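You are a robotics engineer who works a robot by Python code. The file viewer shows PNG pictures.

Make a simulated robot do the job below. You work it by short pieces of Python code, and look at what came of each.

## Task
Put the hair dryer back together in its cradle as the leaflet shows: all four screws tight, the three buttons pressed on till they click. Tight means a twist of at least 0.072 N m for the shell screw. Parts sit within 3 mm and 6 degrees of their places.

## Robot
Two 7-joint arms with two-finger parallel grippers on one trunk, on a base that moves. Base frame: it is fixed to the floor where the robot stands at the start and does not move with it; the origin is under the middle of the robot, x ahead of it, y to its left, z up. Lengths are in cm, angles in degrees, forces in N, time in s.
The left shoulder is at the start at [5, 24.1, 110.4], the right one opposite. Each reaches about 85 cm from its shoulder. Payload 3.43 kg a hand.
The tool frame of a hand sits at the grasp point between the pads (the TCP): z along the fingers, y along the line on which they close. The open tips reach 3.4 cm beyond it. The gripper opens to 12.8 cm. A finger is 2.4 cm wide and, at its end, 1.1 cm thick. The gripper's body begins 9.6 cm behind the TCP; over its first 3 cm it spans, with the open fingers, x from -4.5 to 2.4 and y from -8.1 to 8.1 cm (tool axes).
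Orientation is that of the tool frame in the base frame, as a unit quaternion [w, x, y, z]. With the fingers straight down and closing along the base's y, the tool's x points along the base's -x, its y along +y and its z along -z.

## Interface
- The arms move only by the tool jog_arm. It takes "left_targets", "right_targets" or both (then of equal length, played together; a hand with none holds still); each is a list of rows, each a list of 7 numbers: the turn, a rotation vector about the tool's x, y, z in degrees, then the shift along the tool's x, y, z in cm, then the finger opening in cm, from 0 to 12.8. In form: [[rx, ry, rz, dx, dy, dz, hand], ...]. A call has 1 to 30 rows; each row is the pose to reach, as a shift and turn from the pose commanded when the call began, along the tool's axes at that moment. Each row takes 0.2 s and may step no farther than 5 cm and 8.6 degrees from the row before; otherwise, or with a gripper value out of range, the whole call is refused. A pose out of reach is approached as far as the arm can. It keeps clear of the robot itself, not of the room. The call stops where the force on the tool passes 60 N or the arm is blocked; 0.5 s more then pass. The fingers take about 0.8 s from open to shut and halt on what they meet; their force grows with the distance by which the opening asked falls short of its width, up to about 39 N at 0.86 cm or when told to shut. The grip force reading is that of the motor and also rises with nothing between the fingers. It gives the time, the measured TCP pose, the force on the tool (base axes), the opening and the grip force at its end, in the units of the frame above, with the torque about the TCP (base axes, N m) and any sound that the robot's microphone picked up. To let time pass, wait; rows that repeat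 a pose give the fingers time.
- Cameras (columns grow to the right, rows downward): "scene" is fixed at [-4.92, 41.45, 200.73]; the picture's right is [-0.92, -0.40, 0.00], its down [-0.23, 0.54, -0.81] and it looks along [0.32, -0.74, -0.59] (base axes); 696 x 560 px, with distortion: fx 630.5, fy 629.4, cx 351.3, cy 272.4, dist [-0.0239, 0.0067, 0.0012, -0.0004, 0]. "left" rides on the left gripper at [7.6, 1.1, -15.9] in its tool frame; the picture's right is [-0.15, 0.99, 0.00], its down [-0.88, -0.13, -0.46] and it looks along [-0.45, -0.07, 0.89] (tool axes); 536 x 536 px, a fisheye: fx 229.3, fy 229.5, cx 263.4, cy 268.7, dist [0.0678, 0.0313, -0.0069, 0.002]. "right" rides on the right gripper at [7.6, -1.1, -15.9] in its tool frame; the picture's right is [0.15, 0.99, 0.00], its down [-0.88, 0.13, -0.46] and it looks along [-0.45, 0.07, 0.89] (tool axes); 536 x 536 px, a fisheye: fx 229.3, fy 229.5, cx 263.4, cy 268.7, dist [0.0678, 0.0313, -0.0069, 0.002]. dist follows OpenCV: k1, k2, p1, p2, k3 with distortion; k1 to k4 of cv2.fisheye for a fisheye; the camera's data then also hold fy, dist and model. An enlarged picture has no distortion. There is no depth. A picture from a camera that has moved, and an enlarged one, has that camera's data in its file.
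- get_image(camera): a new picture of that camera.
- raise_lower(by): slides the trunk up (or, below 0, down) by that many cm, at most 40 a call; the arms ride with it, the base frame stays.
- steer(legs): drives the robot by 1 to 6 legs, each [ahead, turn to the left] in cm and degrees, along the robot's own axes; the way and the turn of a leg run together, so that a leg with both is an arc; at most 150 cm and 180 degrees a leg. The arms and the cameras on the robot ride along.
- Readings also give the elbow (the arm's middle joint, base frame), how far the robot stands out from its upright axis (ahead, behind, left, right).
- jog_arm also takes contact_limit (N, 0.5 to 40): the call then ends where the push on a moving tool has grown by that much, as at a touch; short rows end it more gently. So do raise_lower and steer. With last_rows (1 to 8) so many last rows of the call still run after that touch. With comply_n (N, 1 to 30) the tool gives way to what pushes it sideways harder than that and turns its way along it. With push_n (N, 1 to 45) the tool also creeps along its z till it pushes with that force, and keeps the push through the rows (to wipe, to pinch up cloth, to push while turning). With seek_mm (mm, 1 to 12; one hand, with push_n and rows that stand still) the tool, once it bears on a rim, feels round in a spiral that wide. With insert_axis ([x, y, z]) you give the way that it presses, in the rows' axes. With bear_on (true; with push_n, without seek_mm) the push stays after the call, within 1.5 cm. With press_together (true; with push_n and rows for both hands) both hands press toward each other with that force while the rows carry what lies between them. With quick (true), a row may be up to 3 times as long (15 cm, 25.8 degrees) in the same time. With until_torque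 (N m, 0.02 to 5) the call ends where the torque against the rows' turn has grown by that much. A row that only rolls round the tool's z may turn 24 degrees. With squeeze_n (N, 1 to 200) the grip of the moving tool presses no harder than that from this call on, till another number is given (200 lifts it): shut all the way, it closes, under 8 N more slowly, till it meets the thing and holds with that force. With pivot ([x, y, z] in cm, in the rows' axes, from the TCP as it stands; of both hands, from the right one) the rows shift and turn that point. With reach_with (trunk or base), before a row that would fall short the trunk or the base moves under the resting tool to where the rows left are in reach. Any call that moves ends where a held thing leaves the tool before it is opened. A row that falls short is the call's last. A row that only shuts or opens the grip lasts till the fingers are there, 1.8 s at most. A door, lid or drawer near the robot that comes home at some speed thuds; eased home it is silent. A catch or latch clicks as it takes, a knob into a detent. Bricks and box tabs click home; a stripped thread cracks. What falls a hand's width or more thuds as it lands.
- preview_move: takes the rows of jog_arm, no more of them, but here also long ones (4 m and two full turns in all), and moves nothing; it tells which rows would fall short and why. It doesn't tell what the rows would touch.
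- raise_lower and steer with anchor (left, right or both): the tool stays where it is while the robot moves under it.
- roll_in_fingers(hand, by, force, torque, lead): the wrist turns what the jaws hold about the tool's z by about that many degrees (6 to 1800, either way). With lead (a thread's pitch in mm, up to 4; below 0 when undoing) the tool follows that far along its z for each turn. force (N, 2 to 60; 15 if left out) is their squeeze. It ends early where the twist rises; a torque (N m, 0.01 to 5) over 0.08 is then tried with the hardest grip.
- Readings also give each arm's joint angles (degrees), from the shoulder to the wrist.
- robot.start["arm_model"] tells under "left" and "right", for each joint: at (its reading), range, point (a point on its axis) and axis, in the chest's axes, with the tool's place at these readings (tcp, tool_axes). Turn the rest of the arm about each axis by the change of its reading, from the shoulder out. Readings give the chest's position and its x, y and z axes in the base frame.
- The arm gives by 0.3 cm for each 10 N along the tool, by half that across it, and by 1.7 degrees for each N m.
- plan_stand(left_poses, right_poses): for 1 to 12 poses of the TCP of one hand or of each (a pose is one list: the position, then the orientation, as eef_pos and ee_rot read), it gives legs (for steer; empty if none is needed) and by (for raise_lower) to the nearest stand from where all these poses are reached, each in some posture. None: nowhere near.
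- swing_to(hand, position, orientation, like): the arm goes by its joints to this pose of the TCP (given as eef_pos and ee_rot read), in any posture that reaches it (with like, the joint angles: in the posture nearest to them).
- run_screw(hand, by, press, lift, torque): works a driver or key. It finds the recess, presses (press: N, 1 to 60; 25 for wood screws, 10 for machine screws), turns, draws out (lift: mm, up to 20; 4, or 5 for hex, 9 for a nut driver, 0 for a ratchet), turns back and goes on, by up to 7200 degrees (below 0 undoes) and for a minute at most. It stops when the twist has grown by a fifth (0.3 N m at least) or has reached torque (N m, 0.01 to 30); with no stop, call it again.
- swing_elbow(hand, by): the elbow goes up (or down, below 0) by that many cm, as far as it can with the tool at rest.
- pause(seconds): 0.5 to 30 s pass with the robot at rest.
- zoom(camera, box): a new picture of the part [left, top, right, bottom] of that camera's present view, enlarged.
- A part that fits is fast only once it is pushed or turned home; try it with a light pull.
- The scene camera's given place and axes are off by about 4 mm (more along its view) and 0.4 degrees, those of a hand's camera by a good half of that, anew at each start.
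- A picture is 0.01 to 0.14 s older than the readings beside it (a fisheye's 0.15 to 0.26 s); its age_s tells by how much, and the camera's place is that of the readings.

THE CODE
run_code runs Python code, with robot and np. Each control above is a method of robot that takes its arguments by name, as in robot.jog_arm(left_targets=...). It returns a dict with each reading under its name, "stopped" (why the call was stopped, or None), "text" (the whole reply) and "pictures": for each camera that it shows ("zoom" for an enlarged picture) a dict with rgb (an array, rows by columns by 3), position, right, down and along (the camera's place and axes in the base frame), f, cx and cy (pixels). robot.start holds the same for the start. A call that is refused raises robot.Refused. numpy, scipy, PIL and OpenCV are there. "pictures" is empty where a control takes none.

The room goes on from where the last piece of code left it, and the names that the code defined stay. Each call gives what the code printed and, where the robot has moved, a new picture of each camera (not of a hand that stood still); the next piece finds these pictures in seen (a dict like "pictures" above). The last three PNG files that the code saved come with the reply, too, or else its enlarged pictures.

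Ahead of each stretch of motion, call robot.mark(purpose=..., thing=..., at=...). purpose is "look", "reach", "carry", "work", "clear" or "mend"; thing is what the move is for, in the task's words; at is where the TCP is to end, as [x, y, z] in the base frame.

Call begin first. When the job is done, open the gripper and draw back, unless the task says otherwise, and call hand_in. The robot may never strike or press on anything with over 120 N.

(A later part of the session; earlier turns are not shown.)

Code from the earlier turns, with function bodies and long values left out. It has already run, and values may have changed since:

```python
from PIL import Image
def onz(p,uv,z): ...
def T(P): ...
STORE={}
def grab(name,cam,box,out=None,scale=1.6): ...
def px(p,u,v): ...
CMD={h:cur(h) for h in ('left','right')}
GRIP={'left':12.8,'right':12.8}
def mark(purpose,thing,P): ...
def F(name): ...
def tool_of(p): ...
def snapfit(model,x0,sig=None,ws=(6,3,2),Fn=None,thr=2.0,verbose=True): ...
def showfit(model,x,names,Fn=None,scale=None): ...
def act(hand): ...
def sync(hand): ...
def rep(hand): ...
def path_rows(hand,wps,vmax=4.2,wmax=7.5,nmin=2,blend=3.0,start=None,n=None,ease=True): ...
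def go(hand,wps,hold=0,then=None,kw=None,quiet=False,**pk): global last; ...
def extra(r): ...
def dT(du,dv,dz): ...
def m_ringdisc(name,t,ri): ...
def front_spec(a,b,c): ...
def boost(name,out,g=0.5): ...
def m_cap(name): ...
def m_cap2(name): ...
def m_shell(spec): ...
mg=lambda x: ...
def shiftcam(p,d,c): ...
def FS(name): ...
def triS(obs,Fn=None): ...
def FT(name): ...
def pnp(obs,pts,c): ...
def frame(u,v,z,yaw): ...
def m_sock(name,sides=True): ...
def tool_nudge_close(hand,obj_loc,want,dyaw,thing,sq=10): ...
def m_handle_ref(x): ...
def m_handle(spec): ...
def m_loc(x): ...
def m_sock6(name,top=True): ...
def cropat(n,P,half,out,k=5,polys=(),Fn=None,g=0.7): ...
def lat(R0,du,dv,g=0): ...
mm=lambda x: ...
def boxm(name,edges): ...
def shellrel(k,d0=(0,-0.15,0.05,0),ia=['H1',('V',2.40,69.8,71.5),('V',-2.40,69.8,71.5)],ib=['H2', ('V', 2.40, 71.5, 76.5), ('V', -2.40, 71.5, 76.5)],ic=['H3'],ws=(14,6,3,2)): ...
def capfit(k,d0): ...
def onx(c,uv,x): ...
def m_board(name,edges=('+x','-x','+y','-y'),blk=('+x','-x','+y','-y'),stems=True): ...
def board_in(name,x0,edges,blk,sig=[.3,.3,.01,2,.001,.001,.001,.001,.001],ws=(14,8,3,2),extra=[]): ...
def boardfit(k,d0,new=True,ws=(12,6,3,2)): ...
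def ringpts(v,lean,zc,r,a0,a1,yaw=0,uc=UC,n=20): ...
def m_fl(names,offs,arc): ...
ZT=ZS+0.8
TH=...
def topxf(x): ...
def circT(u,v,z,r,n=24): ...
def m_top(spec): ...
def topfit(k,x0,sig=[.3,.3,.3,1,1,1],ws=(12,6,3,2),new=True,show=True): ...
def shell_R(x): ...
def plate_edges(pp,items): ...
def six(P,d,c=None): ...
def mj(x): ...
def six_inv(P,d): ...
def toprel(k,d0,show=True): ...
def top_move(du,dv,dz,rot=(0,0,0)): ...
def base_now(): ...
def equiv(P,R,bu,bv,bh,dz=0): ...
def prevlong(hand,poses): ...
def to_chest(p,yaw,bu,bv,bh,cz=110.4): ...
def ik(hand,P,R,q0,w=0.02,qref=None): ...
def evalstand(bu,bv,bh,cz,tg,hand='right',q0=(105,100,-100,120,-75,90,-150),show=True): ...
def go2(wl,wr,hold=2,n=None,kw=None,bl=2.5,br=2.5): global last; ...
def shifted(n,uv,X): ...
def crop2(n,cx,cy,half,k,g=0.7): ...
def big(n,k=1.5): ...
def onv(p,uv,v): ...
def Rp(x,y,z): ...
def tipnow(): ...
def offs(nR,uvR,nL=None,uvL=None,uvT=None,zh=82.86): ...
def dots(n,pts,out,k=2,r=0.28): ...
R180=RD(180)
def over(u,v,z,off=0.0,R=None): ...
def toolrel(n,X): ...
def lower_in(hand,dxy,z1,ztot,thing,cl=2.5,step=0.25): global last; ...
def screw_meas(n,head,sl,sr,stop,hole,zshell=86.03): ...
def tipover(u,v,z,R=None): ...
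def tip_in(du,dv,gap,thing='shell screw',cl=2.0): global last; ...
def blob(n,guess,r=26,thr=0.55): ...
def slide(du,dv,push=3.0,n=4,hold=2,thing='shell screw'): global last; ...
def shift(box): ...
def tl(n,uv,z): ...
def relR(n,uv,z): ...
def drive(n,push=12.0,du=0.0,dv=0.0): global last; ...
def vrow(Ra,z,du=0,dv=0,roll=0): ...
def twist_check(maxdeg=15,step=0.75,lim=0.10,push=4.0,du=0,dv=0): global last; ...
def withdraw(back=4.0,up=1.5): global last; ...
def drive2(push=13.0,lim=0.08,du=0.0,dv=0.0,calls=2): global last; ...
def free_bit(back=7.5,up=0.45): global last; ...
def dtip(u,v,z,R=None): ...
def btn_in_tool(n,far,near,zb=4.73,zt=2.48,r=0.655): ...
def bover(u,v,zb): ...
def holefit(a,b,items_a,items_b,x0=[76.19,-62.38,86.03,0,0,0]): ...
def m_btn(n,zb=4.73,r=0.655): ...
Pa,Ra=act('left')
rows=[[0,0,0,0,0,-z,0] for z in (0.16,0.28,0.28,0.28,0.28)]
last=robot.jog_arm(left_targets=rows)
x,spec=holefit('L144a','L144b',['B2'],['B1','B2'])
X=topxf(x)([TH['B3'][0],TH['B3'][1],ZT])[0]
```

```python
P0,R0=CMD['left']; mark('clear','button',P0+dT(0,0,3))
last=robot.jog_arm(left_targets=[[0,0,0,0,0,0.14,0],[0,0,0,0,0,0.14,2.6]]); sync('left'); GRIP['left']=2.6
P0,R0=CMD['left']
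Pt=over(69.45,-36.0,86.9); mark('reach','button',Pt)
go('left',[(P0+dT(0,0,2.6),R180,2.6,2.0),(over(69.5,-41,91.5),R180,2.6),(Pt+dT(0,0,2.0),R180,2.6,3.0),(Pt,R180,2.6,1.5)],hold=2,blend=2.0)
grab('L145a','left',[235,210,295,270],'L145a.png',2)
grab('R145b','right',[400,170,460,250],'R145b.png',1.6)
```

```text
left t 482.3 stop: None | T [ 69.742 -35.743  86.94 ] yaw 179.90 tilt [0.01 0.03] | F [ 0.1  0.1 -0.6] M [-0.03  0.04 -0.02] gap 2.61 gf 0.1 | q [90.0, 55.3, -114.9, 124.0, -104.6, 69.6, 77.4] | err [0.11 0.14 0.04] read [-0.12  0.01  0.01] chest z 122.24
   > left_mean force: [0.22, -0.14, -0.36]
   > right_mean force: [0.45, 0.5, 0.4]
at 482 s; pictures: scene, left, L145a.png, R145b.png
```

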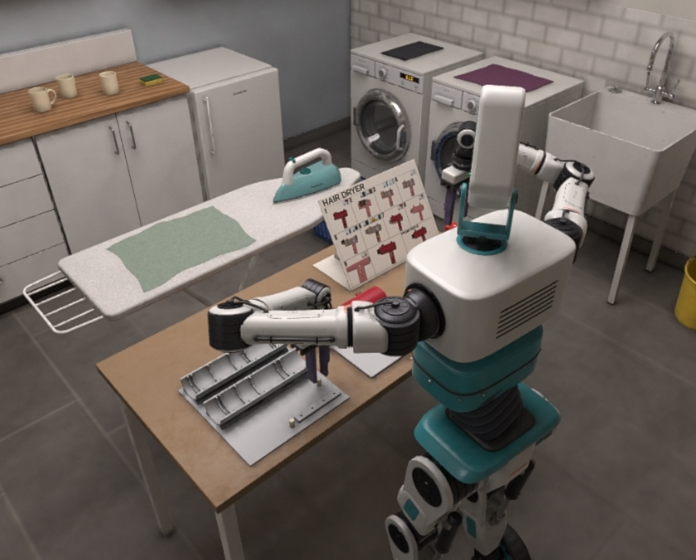

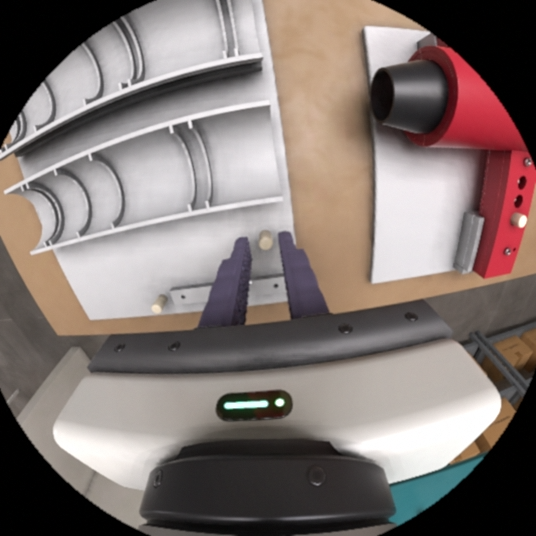

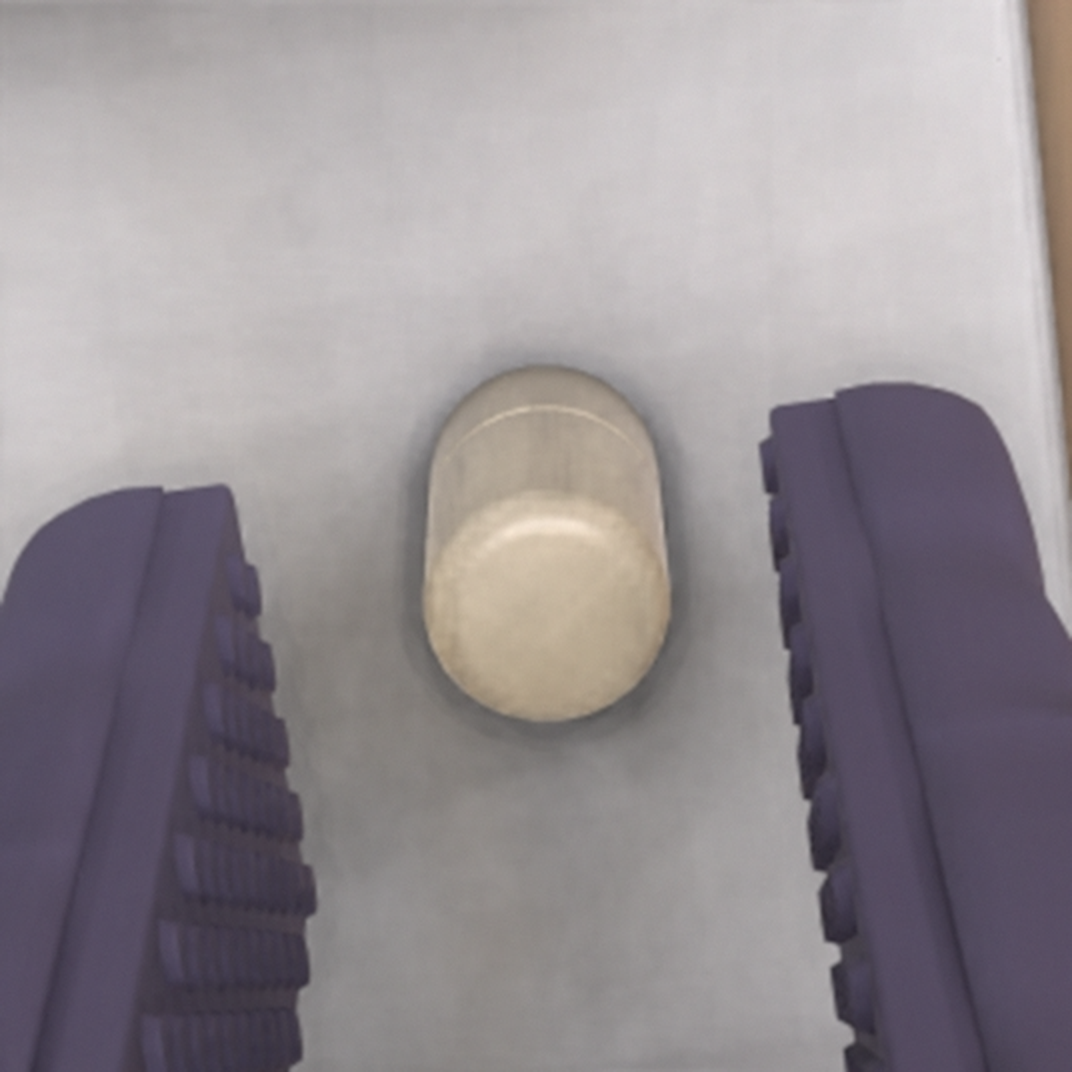

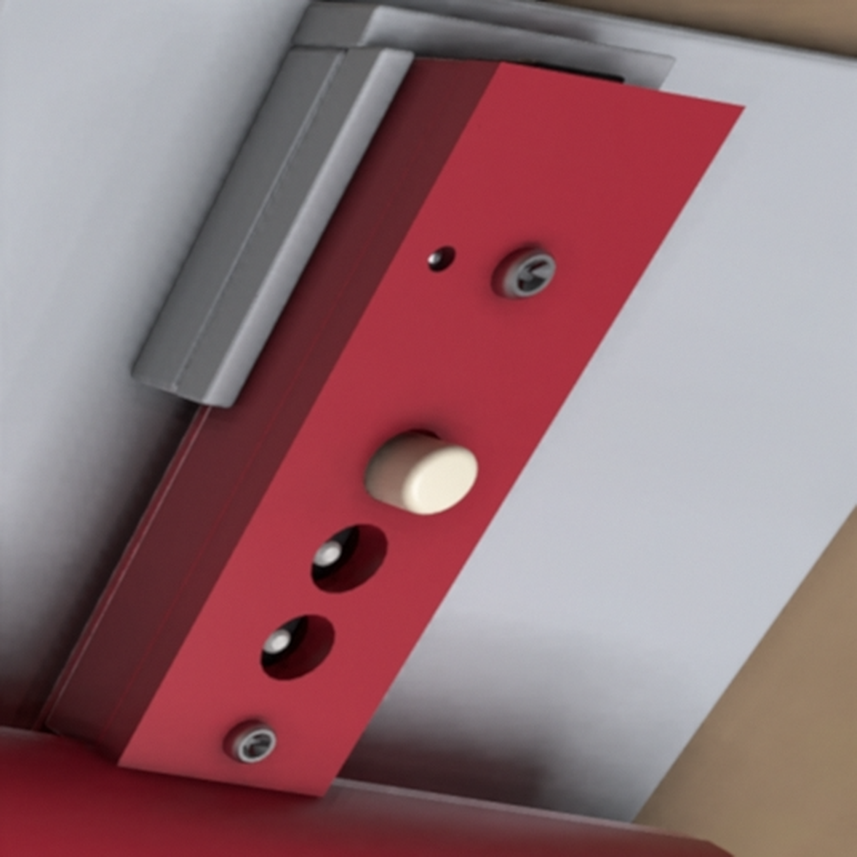

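```python
def m_btn2(n,r=0.655,h=2.35):
    P,R=tool_of(STORE[n])
    def m(x):
        a=np.radians(np.linspace(-75,60,18)); b=np.radians(np.linspace(95,270,20))
        Q1=np.c_[x[0]+r*np.cos(a),x[1]+r*np.sin(a),np.full(18,x[2])]
        Q2=np.c_[x[0]+r*np.cos(b),x[1]+r*np.sin(b),np.full(20,x[2]-h+0.13)]
        return [(n,P+Q1@R.T),(n,P+Q2@R.T)]
    return m
def standing(n,px0):
    P,R=tool_of(STORE[n]); X=onz(F(n),px(STORE[n],*px0),83.0); t=toolrel(n,X); print('guess',t.round(3))
    x=snapfit(m_btn2(n),[t[0],t[1],t[2]+2.22],sig=[.3,.3,.08],ws=(6,3,2)); return x
xb=standing('L145a',(547,603))
tool_nudge_close('left',(xb[0],xb[1],xb[2]-2.35),(-0.18,0.13,2.48),0,'button',sq=25)
grab('L146a','left',[235,210,295,270],'L146a.png',2)
P,R=tool_of(STORE['L146a']); zb=P[2]-80.77; print('zb',zb)
xb=snapfit(m_btn('L146a',4.83),[-0.2,0.14,-0.2,0.14],sig=[.3,.3,.3,.3],ws=(12,6,3,2))
showfit(m_btn('L146a',4.83),xb,['L146a'])
```

```text
guess [-0.132  0.221  3.94 ]
fit [-0.163  0.212  6.17 ] | per edge (n,mean,sd): 18/0.0/0.2 20/0.0/0.2
left t 484.6 stop: None | T [ 69.697 -35.795  85.71 ] yaw 179.98 tilt [0.08 0.06] | F [ 0.2  0.2 -0.5] M [-0.01 -0.    0.01] gap 1.17 gf 22.2 | q [88.1, 54.4, -115.3, 122.9, -106.3, 68.4, 78.0] | err [-0.06  0.03  0.11] read [-0.16 -0.13 -0.09] chest z 122.24
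   > left_mean force: [0.09, 0.04, 0.05]
   > right_mean force: [-0.1, 0.2, 0.2]
zb 4.939940445053836
fit [-0.215  0.154 -0.167  0.131] | per edge (n,mean,sd): 14/-0.1/0.5 13/0.1/0.2
at 485 s; pictures: scene, left, L146a.png, z1.png
```

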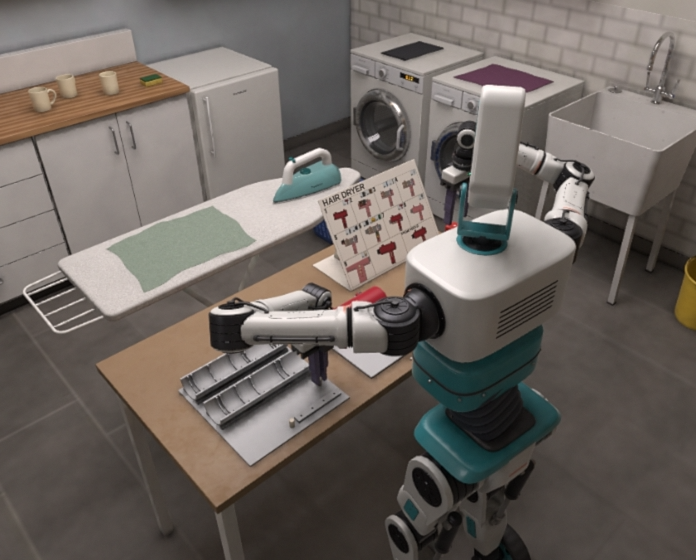

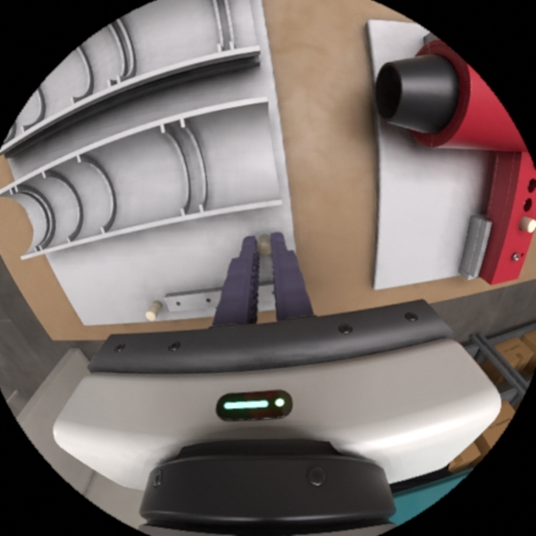

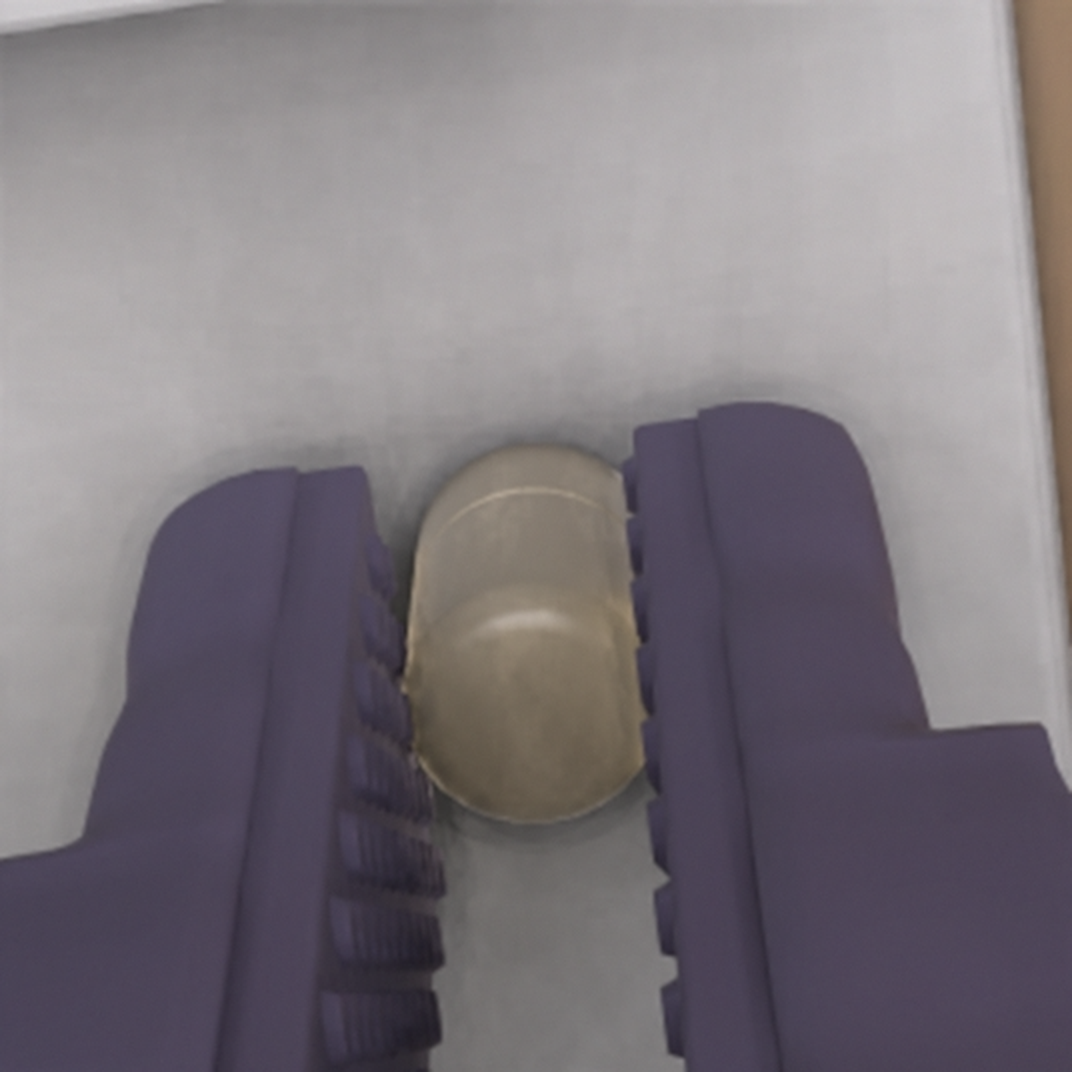

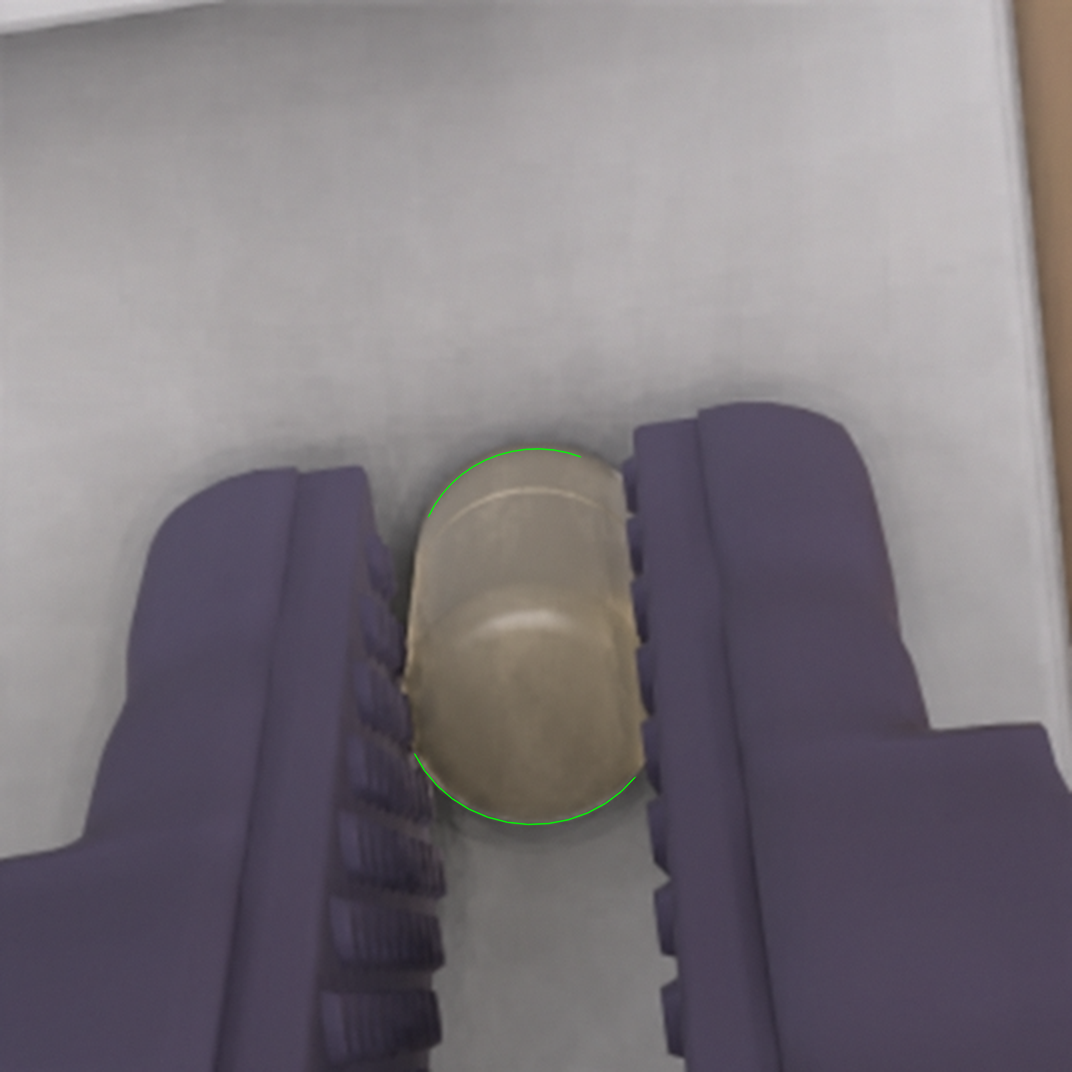

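```python
BT=np.array([-0.19,0.145,4.83])
Pt=bover(72.13,-62.36,86.08+0.6)
P0,R0=CMD['left']; mark('carry','button',bover(72.13,-62.36,84.85))
a=P0+dT(0,-0.3,3.0); b=P0+dT(0.8,-6,7.4); c=Pt+dT(0,2.5,1.6)
go('left',[(a,R180,0,2.5),(b,R180,0),(c,R180,0,3.6),(Pt,R180,0,1.2)],hold=3,blend=2.5)
grab('L147a','left',[235,210,295,270],'L147a.png',2)
grab('L147b','left',[200,150,330,280],'L147b.png',2)
xb=snapfit(m_btn('L147a',4.83),[-0.2,0.14,-0.2,0.14],sig=[.3,.3,.3,.3],ws=(8,4,2))
x,spec=holefit('L147a','L147b',['B1'],['B1',(0,)][:1])
X=topxf(x)([TH['B2'][0],TH['B2'][1],ZT])[0]; print(toolrel('L147a',X).round(3))
showfit(m_top({'L147a':['B1','B2']}),x,['L147a'])
```

```text
left t 487.9 stop: None | T [ 72.221 -62.329  91.506] yaw 180.02 tilt [ 0.02 -0.05] | F [ 0.   0.  -0.3] M [-0.02  0.   -0.05] gap 1.17 gf 22.9 | q [90.2, 6.4, -102.9, 91.8, -90.2, 77.1, 91.4] | err [-0.1  -0.11 -0.  ] read [ 0.07  0.16 -0.12] chest z 122.12
   > left_mean force: [-0.09, 0.41, -0.19]
   > right_mean force: [0.35, 0.16, -0.21]
fit [-0.167  0.149 -0.195  0.157] | per edge (n,mean,sd): 14/0.0/0.2 7/0.2/0.2
fit [ 76.14  -62.429  86.114  -0.002   0.      0.   ] | per edge (n,mean,sd): 24/-0.1/0.4 24/0.2/0.2
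[-0.045  0.093  5.392]
at 488 s; pictures: scene, left, L147a.png, L147b.png, z1.png
```

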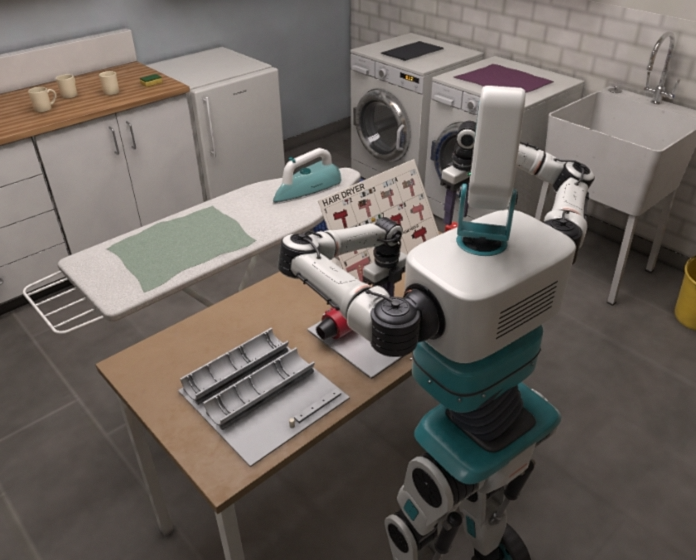

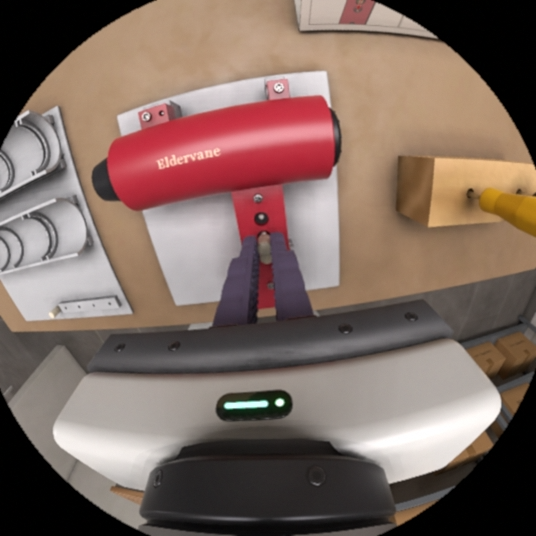

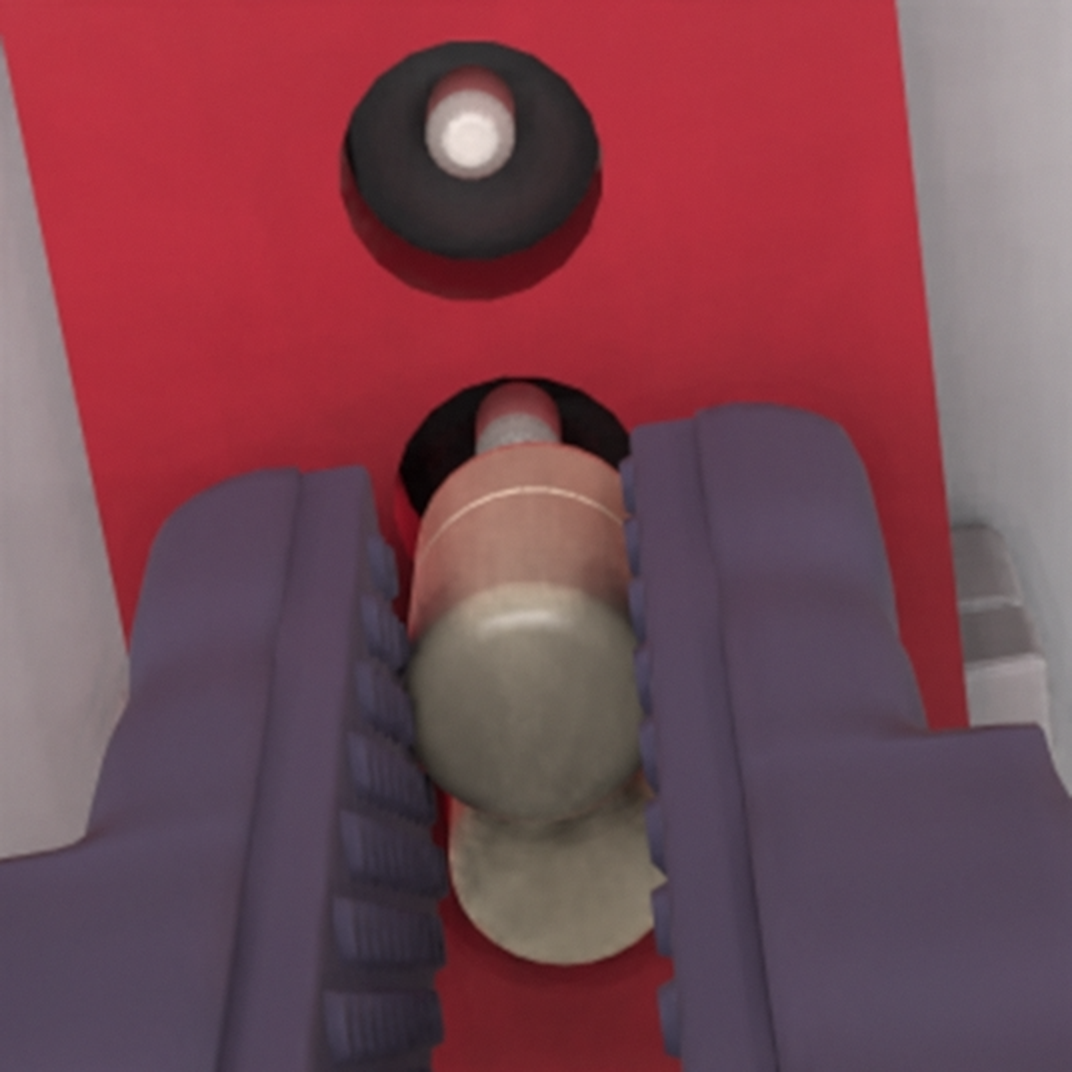

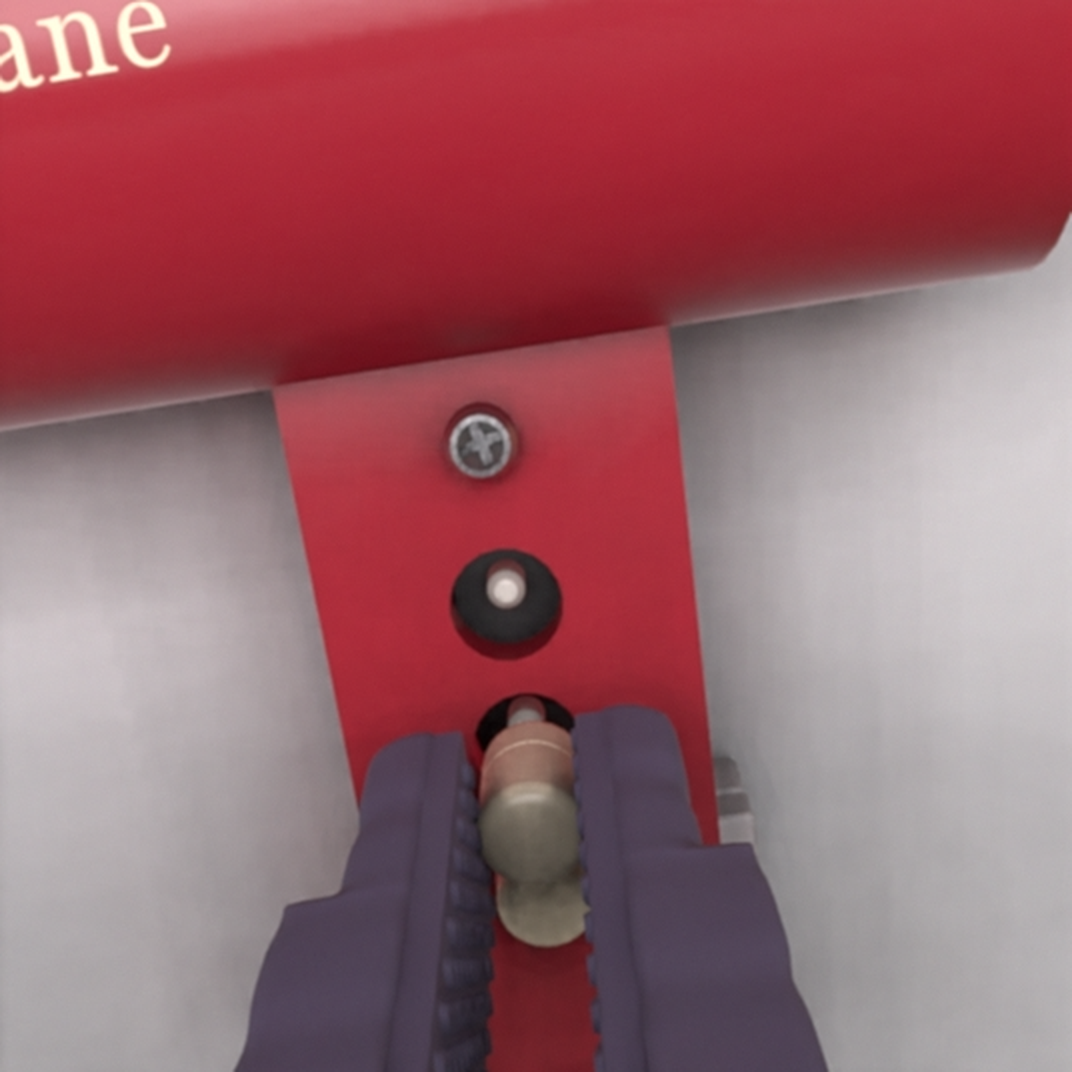

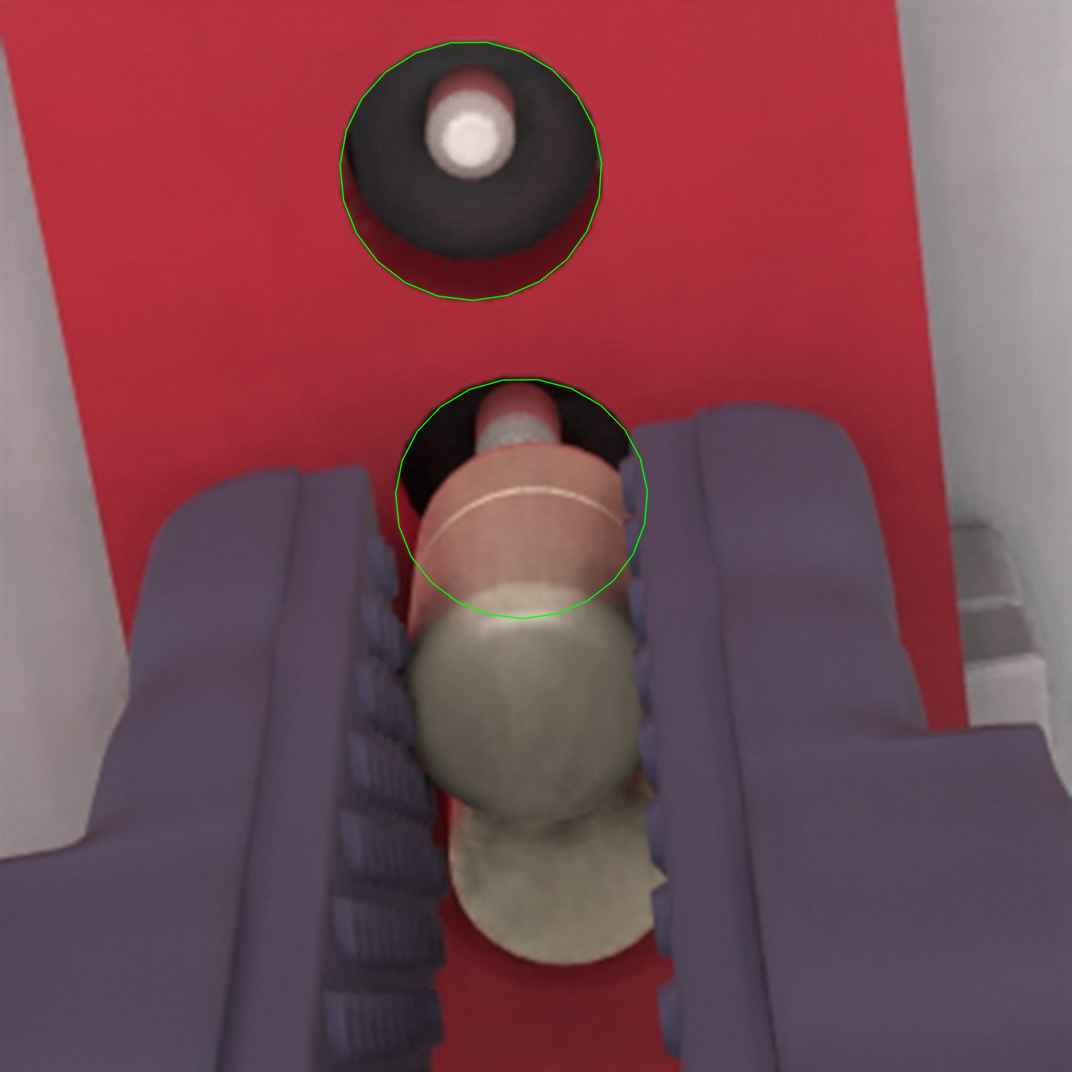

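```python
lower_in('left',(0.12,-0.056),0.3,1.6,'button',cl=2.5,step=0.22)
grab('L148a','left',[235,210,295,270],'L148a.png',2)
grab('L148b','left',[200,150,330,280],None,2)
x,spec=holefit('L148a','L148b',['B1'],['B1'])
X=topxf(x)([TH['B2'][0],TH['B2'][1],ZT])[0]; print(toolrel('L148a',X).round(3))
```

```text
left t 489.9 stop: None | T [ 72.405 -62.11   90.009] yaw 179.97 tilt [0.02 0.07] | F [ 0.4 -0.4  0.5] M [-0.02 -0.01  0.01] gap 1.17 gf 22.3 | q [88.6, 6.1, -104.1, 90.8, -91.6, 75.8, 91.1] | err [0. 0. 0.] read [ 0.   -0.21 -0.17] chest z 122.12
went (tool) [ 0.18 -0.22  1.5 ]
fit [ 76.2   -62.247  86.141   0.      0.      0.   ] | per edge (n,mean,sd): 24/-0.1/0.3 24/0.3/0.2
[-0.168  0.14   3.867]
at 490 s; pictures: scene, left, L148a.png
```

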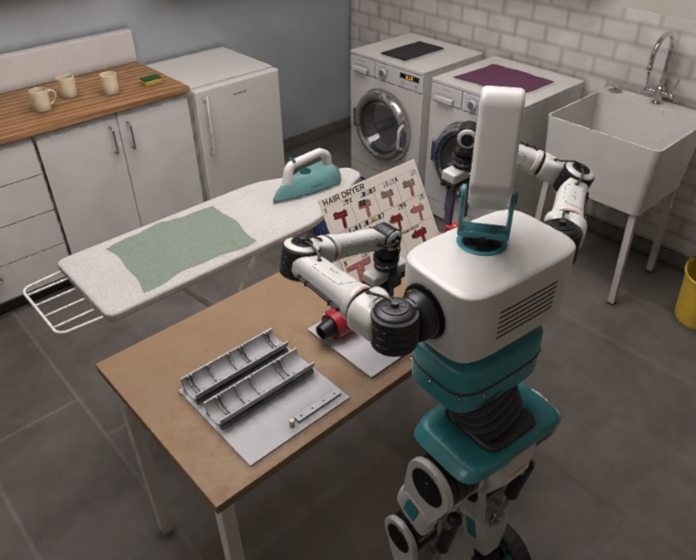

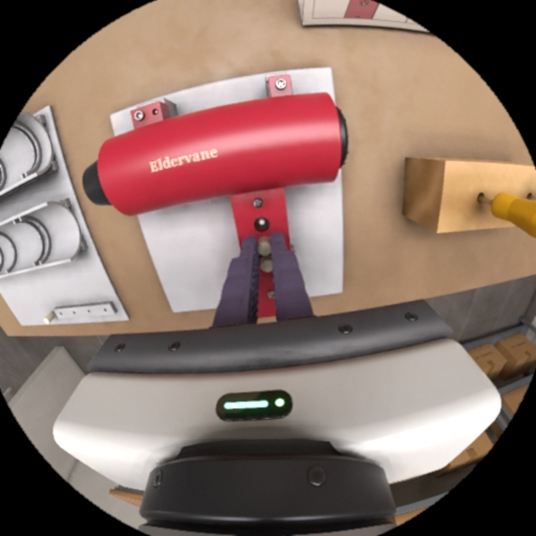

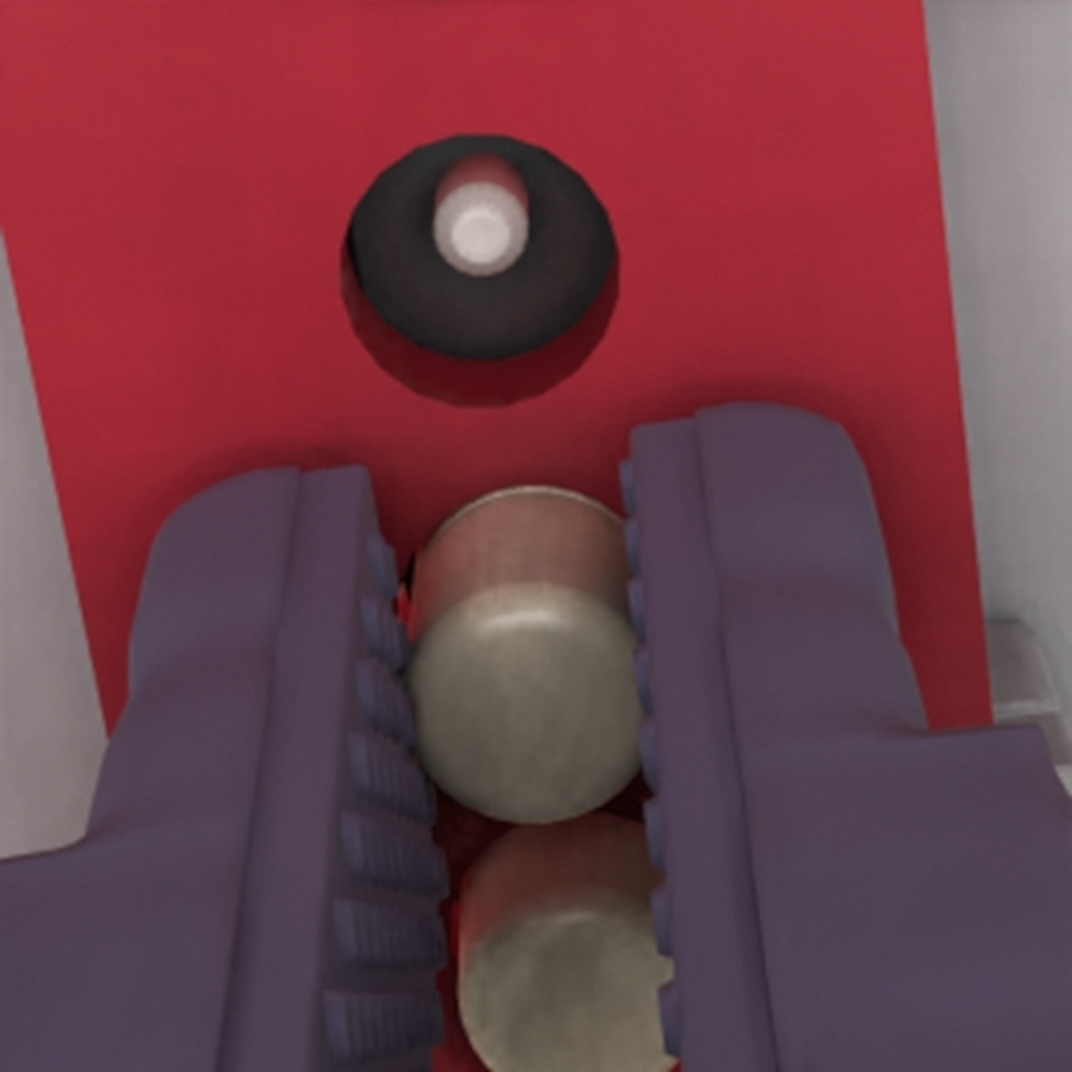

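```python
def press_btn(push=12,n=7):
    global last
    Pa,Ra=act('left'); mark('work','button',Pa+dT(0,0,-0.35))
    last=robot.jog_arm(left_targets=[lat(Ra,0,0)]*n,push_n=push); sync('left'); rep('left'); extra(last)
    print('went',T(CMD['left'][0]-Pa).round(2))
press_btn()
grab('L149a','left',[235,210,295,270],'L149a.png',2)
grab('L149b','left',[200,150,330,280],None,2)
x,spec=holefit('L149a','L149b',['B1'],['B1'])
X=topxf(x)([TH['B2'][0],TH['B2'][1],ZT])[0]; print(toolrel('L149a',X).round(3))
```

```text
left t 491.5 stop: None | T [ 72.362 -62.285  89.498] yaw 180.01 tilt [0.03 0.08] | F [-0.4  3.  11.6] M [0.09 0.12 0.01] gap 1.17 gf 22.6 | q [88.1, 5.9, -104.4, 90.3, -92.0, 75.5, 91.0] | err [0. 0. 0.] read [ 0.03  0.04 -0.03] chest z 122.15
   > left_mean force: [-0.12, 1.71, 9.95]
   > right_mean force: [-0.07, 0.23, 0.11]
   > heard: snap
went [-0.04 -0.17 -0.51]
fit [ 76.16  -62.38   86.117  -0.002   0.      0.   ] | per edge (n,mean,sd): 24/-0.1/0.3 24/0.2/0.2
[-0.165  0.097  3.381]
at 492 s; pictures: scene, left, L149a.png
```

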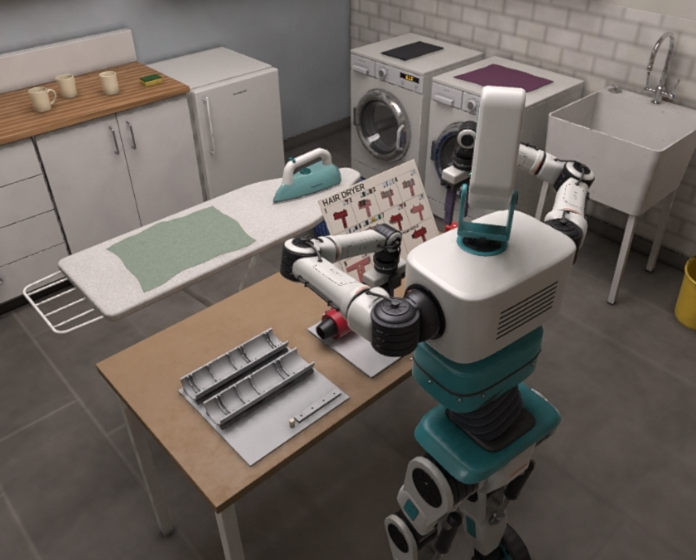

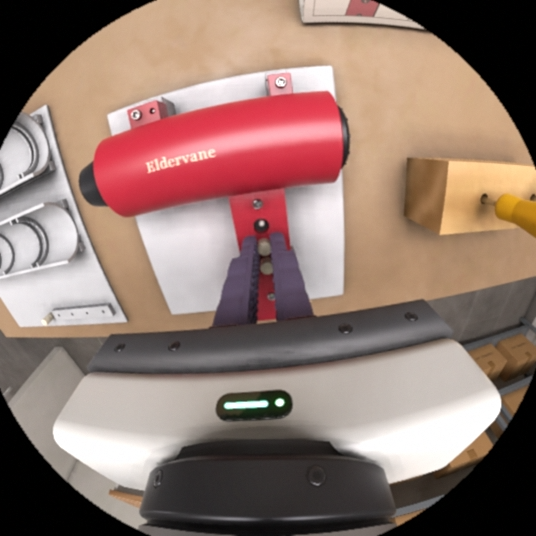

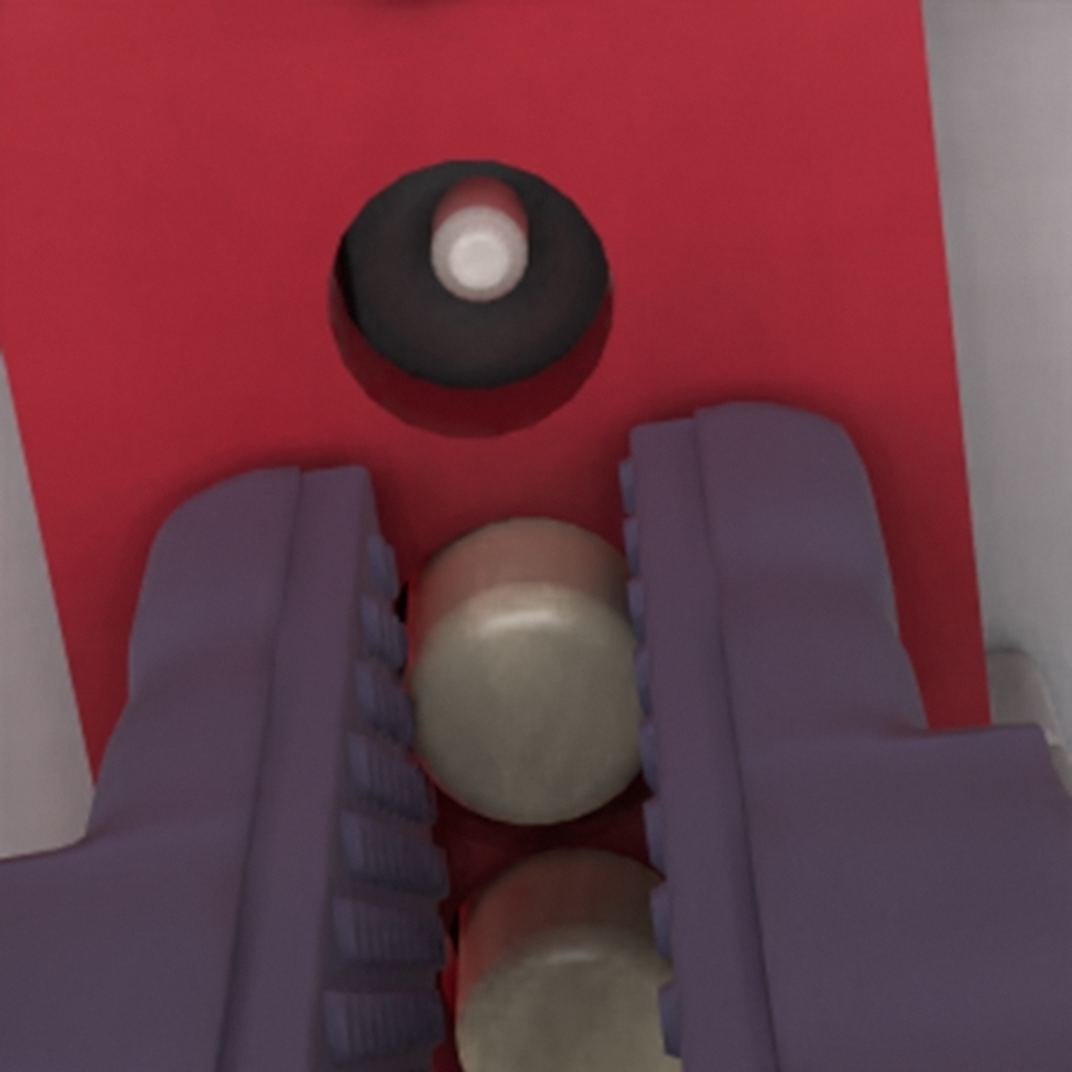

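```python
def pull_btn(up=0.72):
    global last
    Pa,Ra=act('left'); mark('work','button',Pa+dT(0,0,0.12))
    last=robot.jog_arm(left_targets=[[0,0,0,0,0,-z,0] for z in (up*0.45,up*0.8,up,up,up,up)]); sync('left'); rep('left'); extra(last)
    print('went',T(CMD['left'][0]-Pa).round(2))
pull_btn()
grab('L150a','left',[235,210,295,270],None,2)
grab('L150b','left',[200,150,330,280],None,2)
x,spec=holefit('L150a','L150b',['B1'],['B1'])
X=topxf(x)([TH['B2'][0],TH['B2'][1],ZT])[0]; print(toolrel('L150a',X).round(3))
Image.fromarray(np.hstack([crop2(k,530,600,230,2) for k in ['L149a','L150a']])).save('cmp.png')
```

```text
left t 492.8 stop: None | T [ 72.366 -62.366  89.635] yaw 179.89 tilt [-0.03  0.06] | F [ 0.5  0.  -0.1] M [ 0.02 -0.04 -0.02] gap 1.17 gf 22.5 | q [88.4, 6.0, -104.2, 90.6, -91.8, 75.7, 91.1] | err [0. 0. 0.] read [-0.05  0.05  0.03] chest z 122.24
   > left_mean force: [-0.15, -0.2, -0.38]
   > right_mean force: [-0.08, -0.13, 0.23]
went [ 0.   -0.08  0.14]
fit [ 76.163 -62.466  86.027   0.004   0.      0.   ] | per edge (n,mean,sd): 24/-0.0/0.3 24/0.2/0.2
[-0.163  0.102  3.608]
at 493 s; pictures: scene, cmp.png
```

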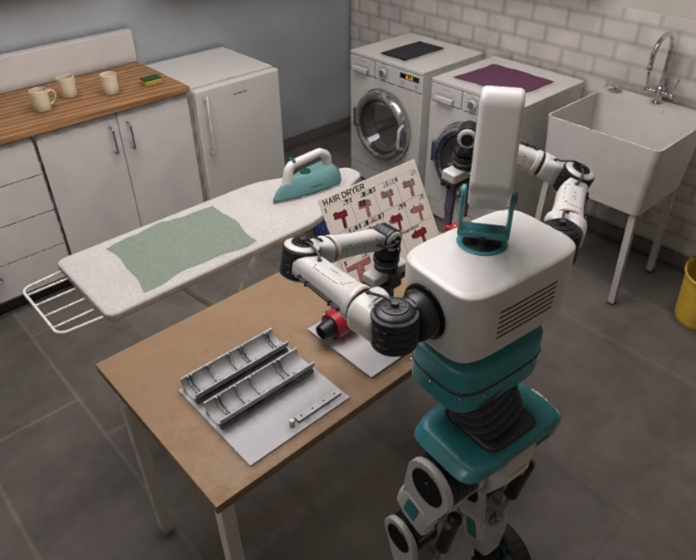

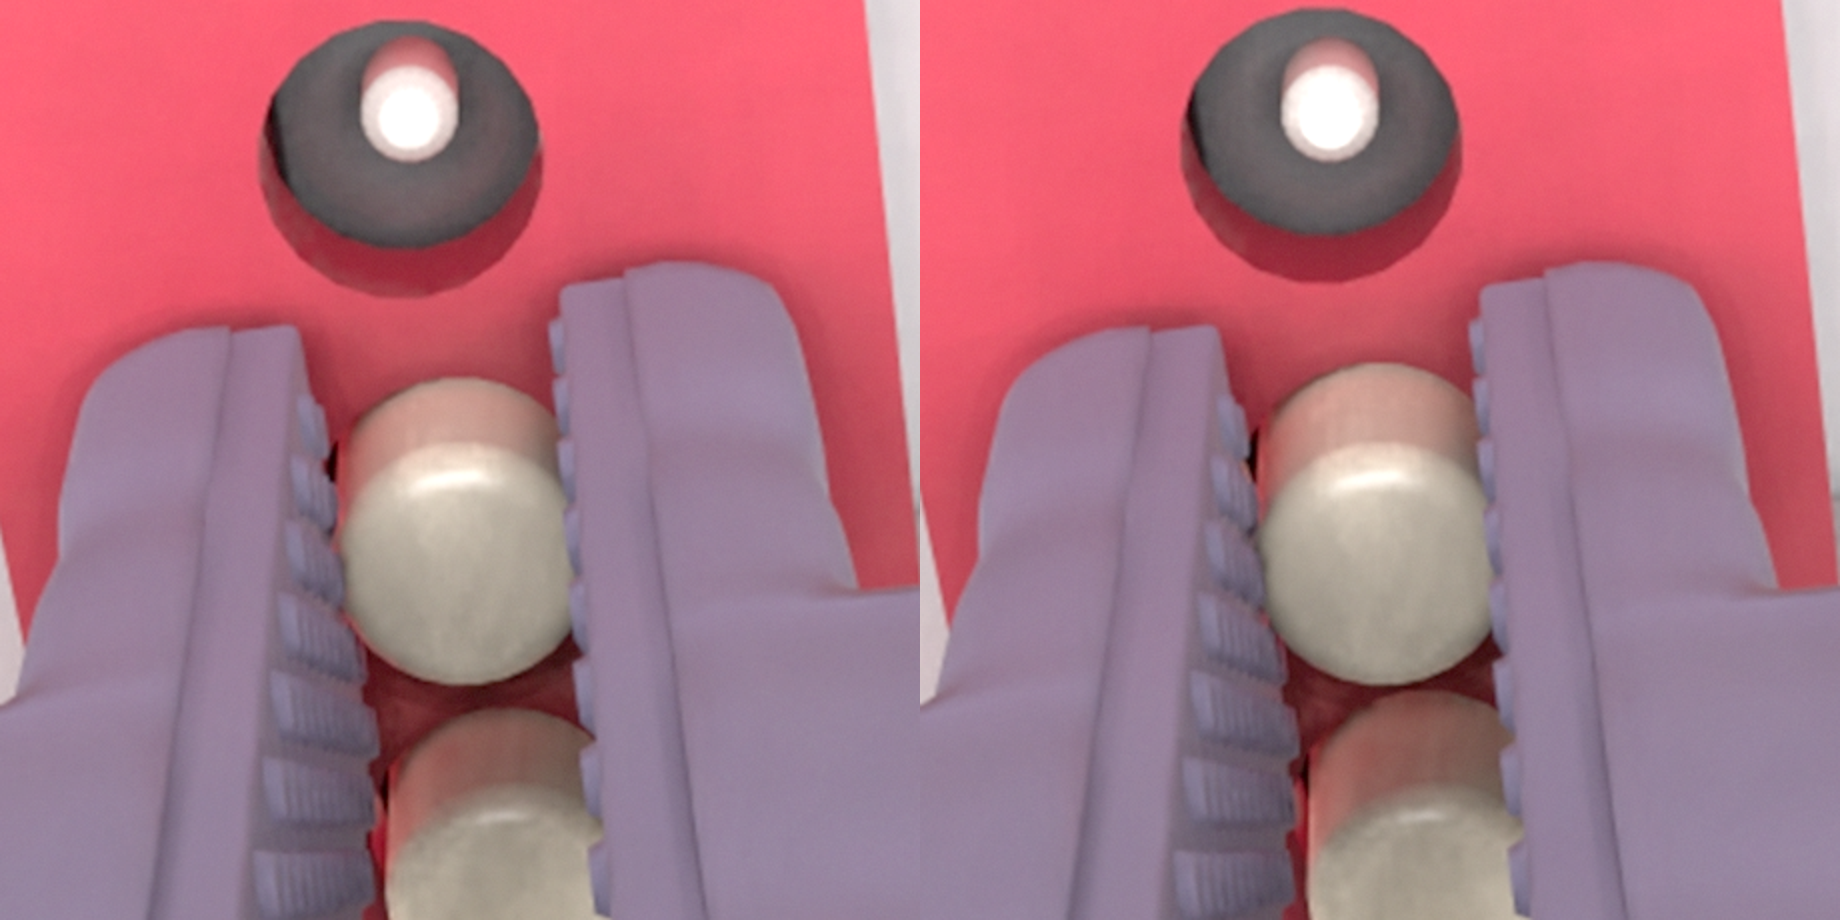

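```python
P0,R0=CMD['left']; mark('clear','button',P0+dT(0,0,3))
last=robot.jog_arm(left_targets=[[0,0,0,0,0,0.2,0],[0,0,0,0,0,0.3,0],[0,0,0,0,0,0.3,2.6]]); sync('left'); GRIP['left']=2.6
P0,R0=CMD['left']
Pt=over(63.49,-22.3,86.9); mark('reach','button',Pt)
wps=[(P0+dT(0,0,2.8),R180,2.6,2.0),(over(64.6,-27,91.3),R180,2.6),(Pt+dT(0,0,2.0),R180,2.6,3.0),(Pt,R180,2.6,1.5)]
r=robot.preview_move(left_targets=path_rows('left',wps,blend=2.0)[0]); print(r['text'])
assert 'every row' in r['text']
go('left',wps,hold=2,blend=2.0)
grab('L151a','left',[235,210,295,270],'L151a.png',2)
grab('R151b','right',[400,170,460,250],'R151b.png',1.6)
```

```text
every row is in reach
left t 497.6 stop: None | T [ 63.717 -22.131  86.868] yaw 179.85 tilt [0.02 0.03] | F [ 0.8  0.5 -0.3] M [ 0.   -0.01 -0.02] gap 2.61 gf 0.0 | q [88.1, 88.7, -116.5, 133.1, -110.3, 69.7, 54.2] | err [ 0.05  0.05 -0.03] read [-0.18 -0.06 -0.04] chest z 122.42
   > left_mean force: [-0.37, 0.11, 0.14]
   > right_mean force: [-0.25, -0.21, -0.04]
at 498 s; pictures: scene, left, L151a.png, R151b.png
```

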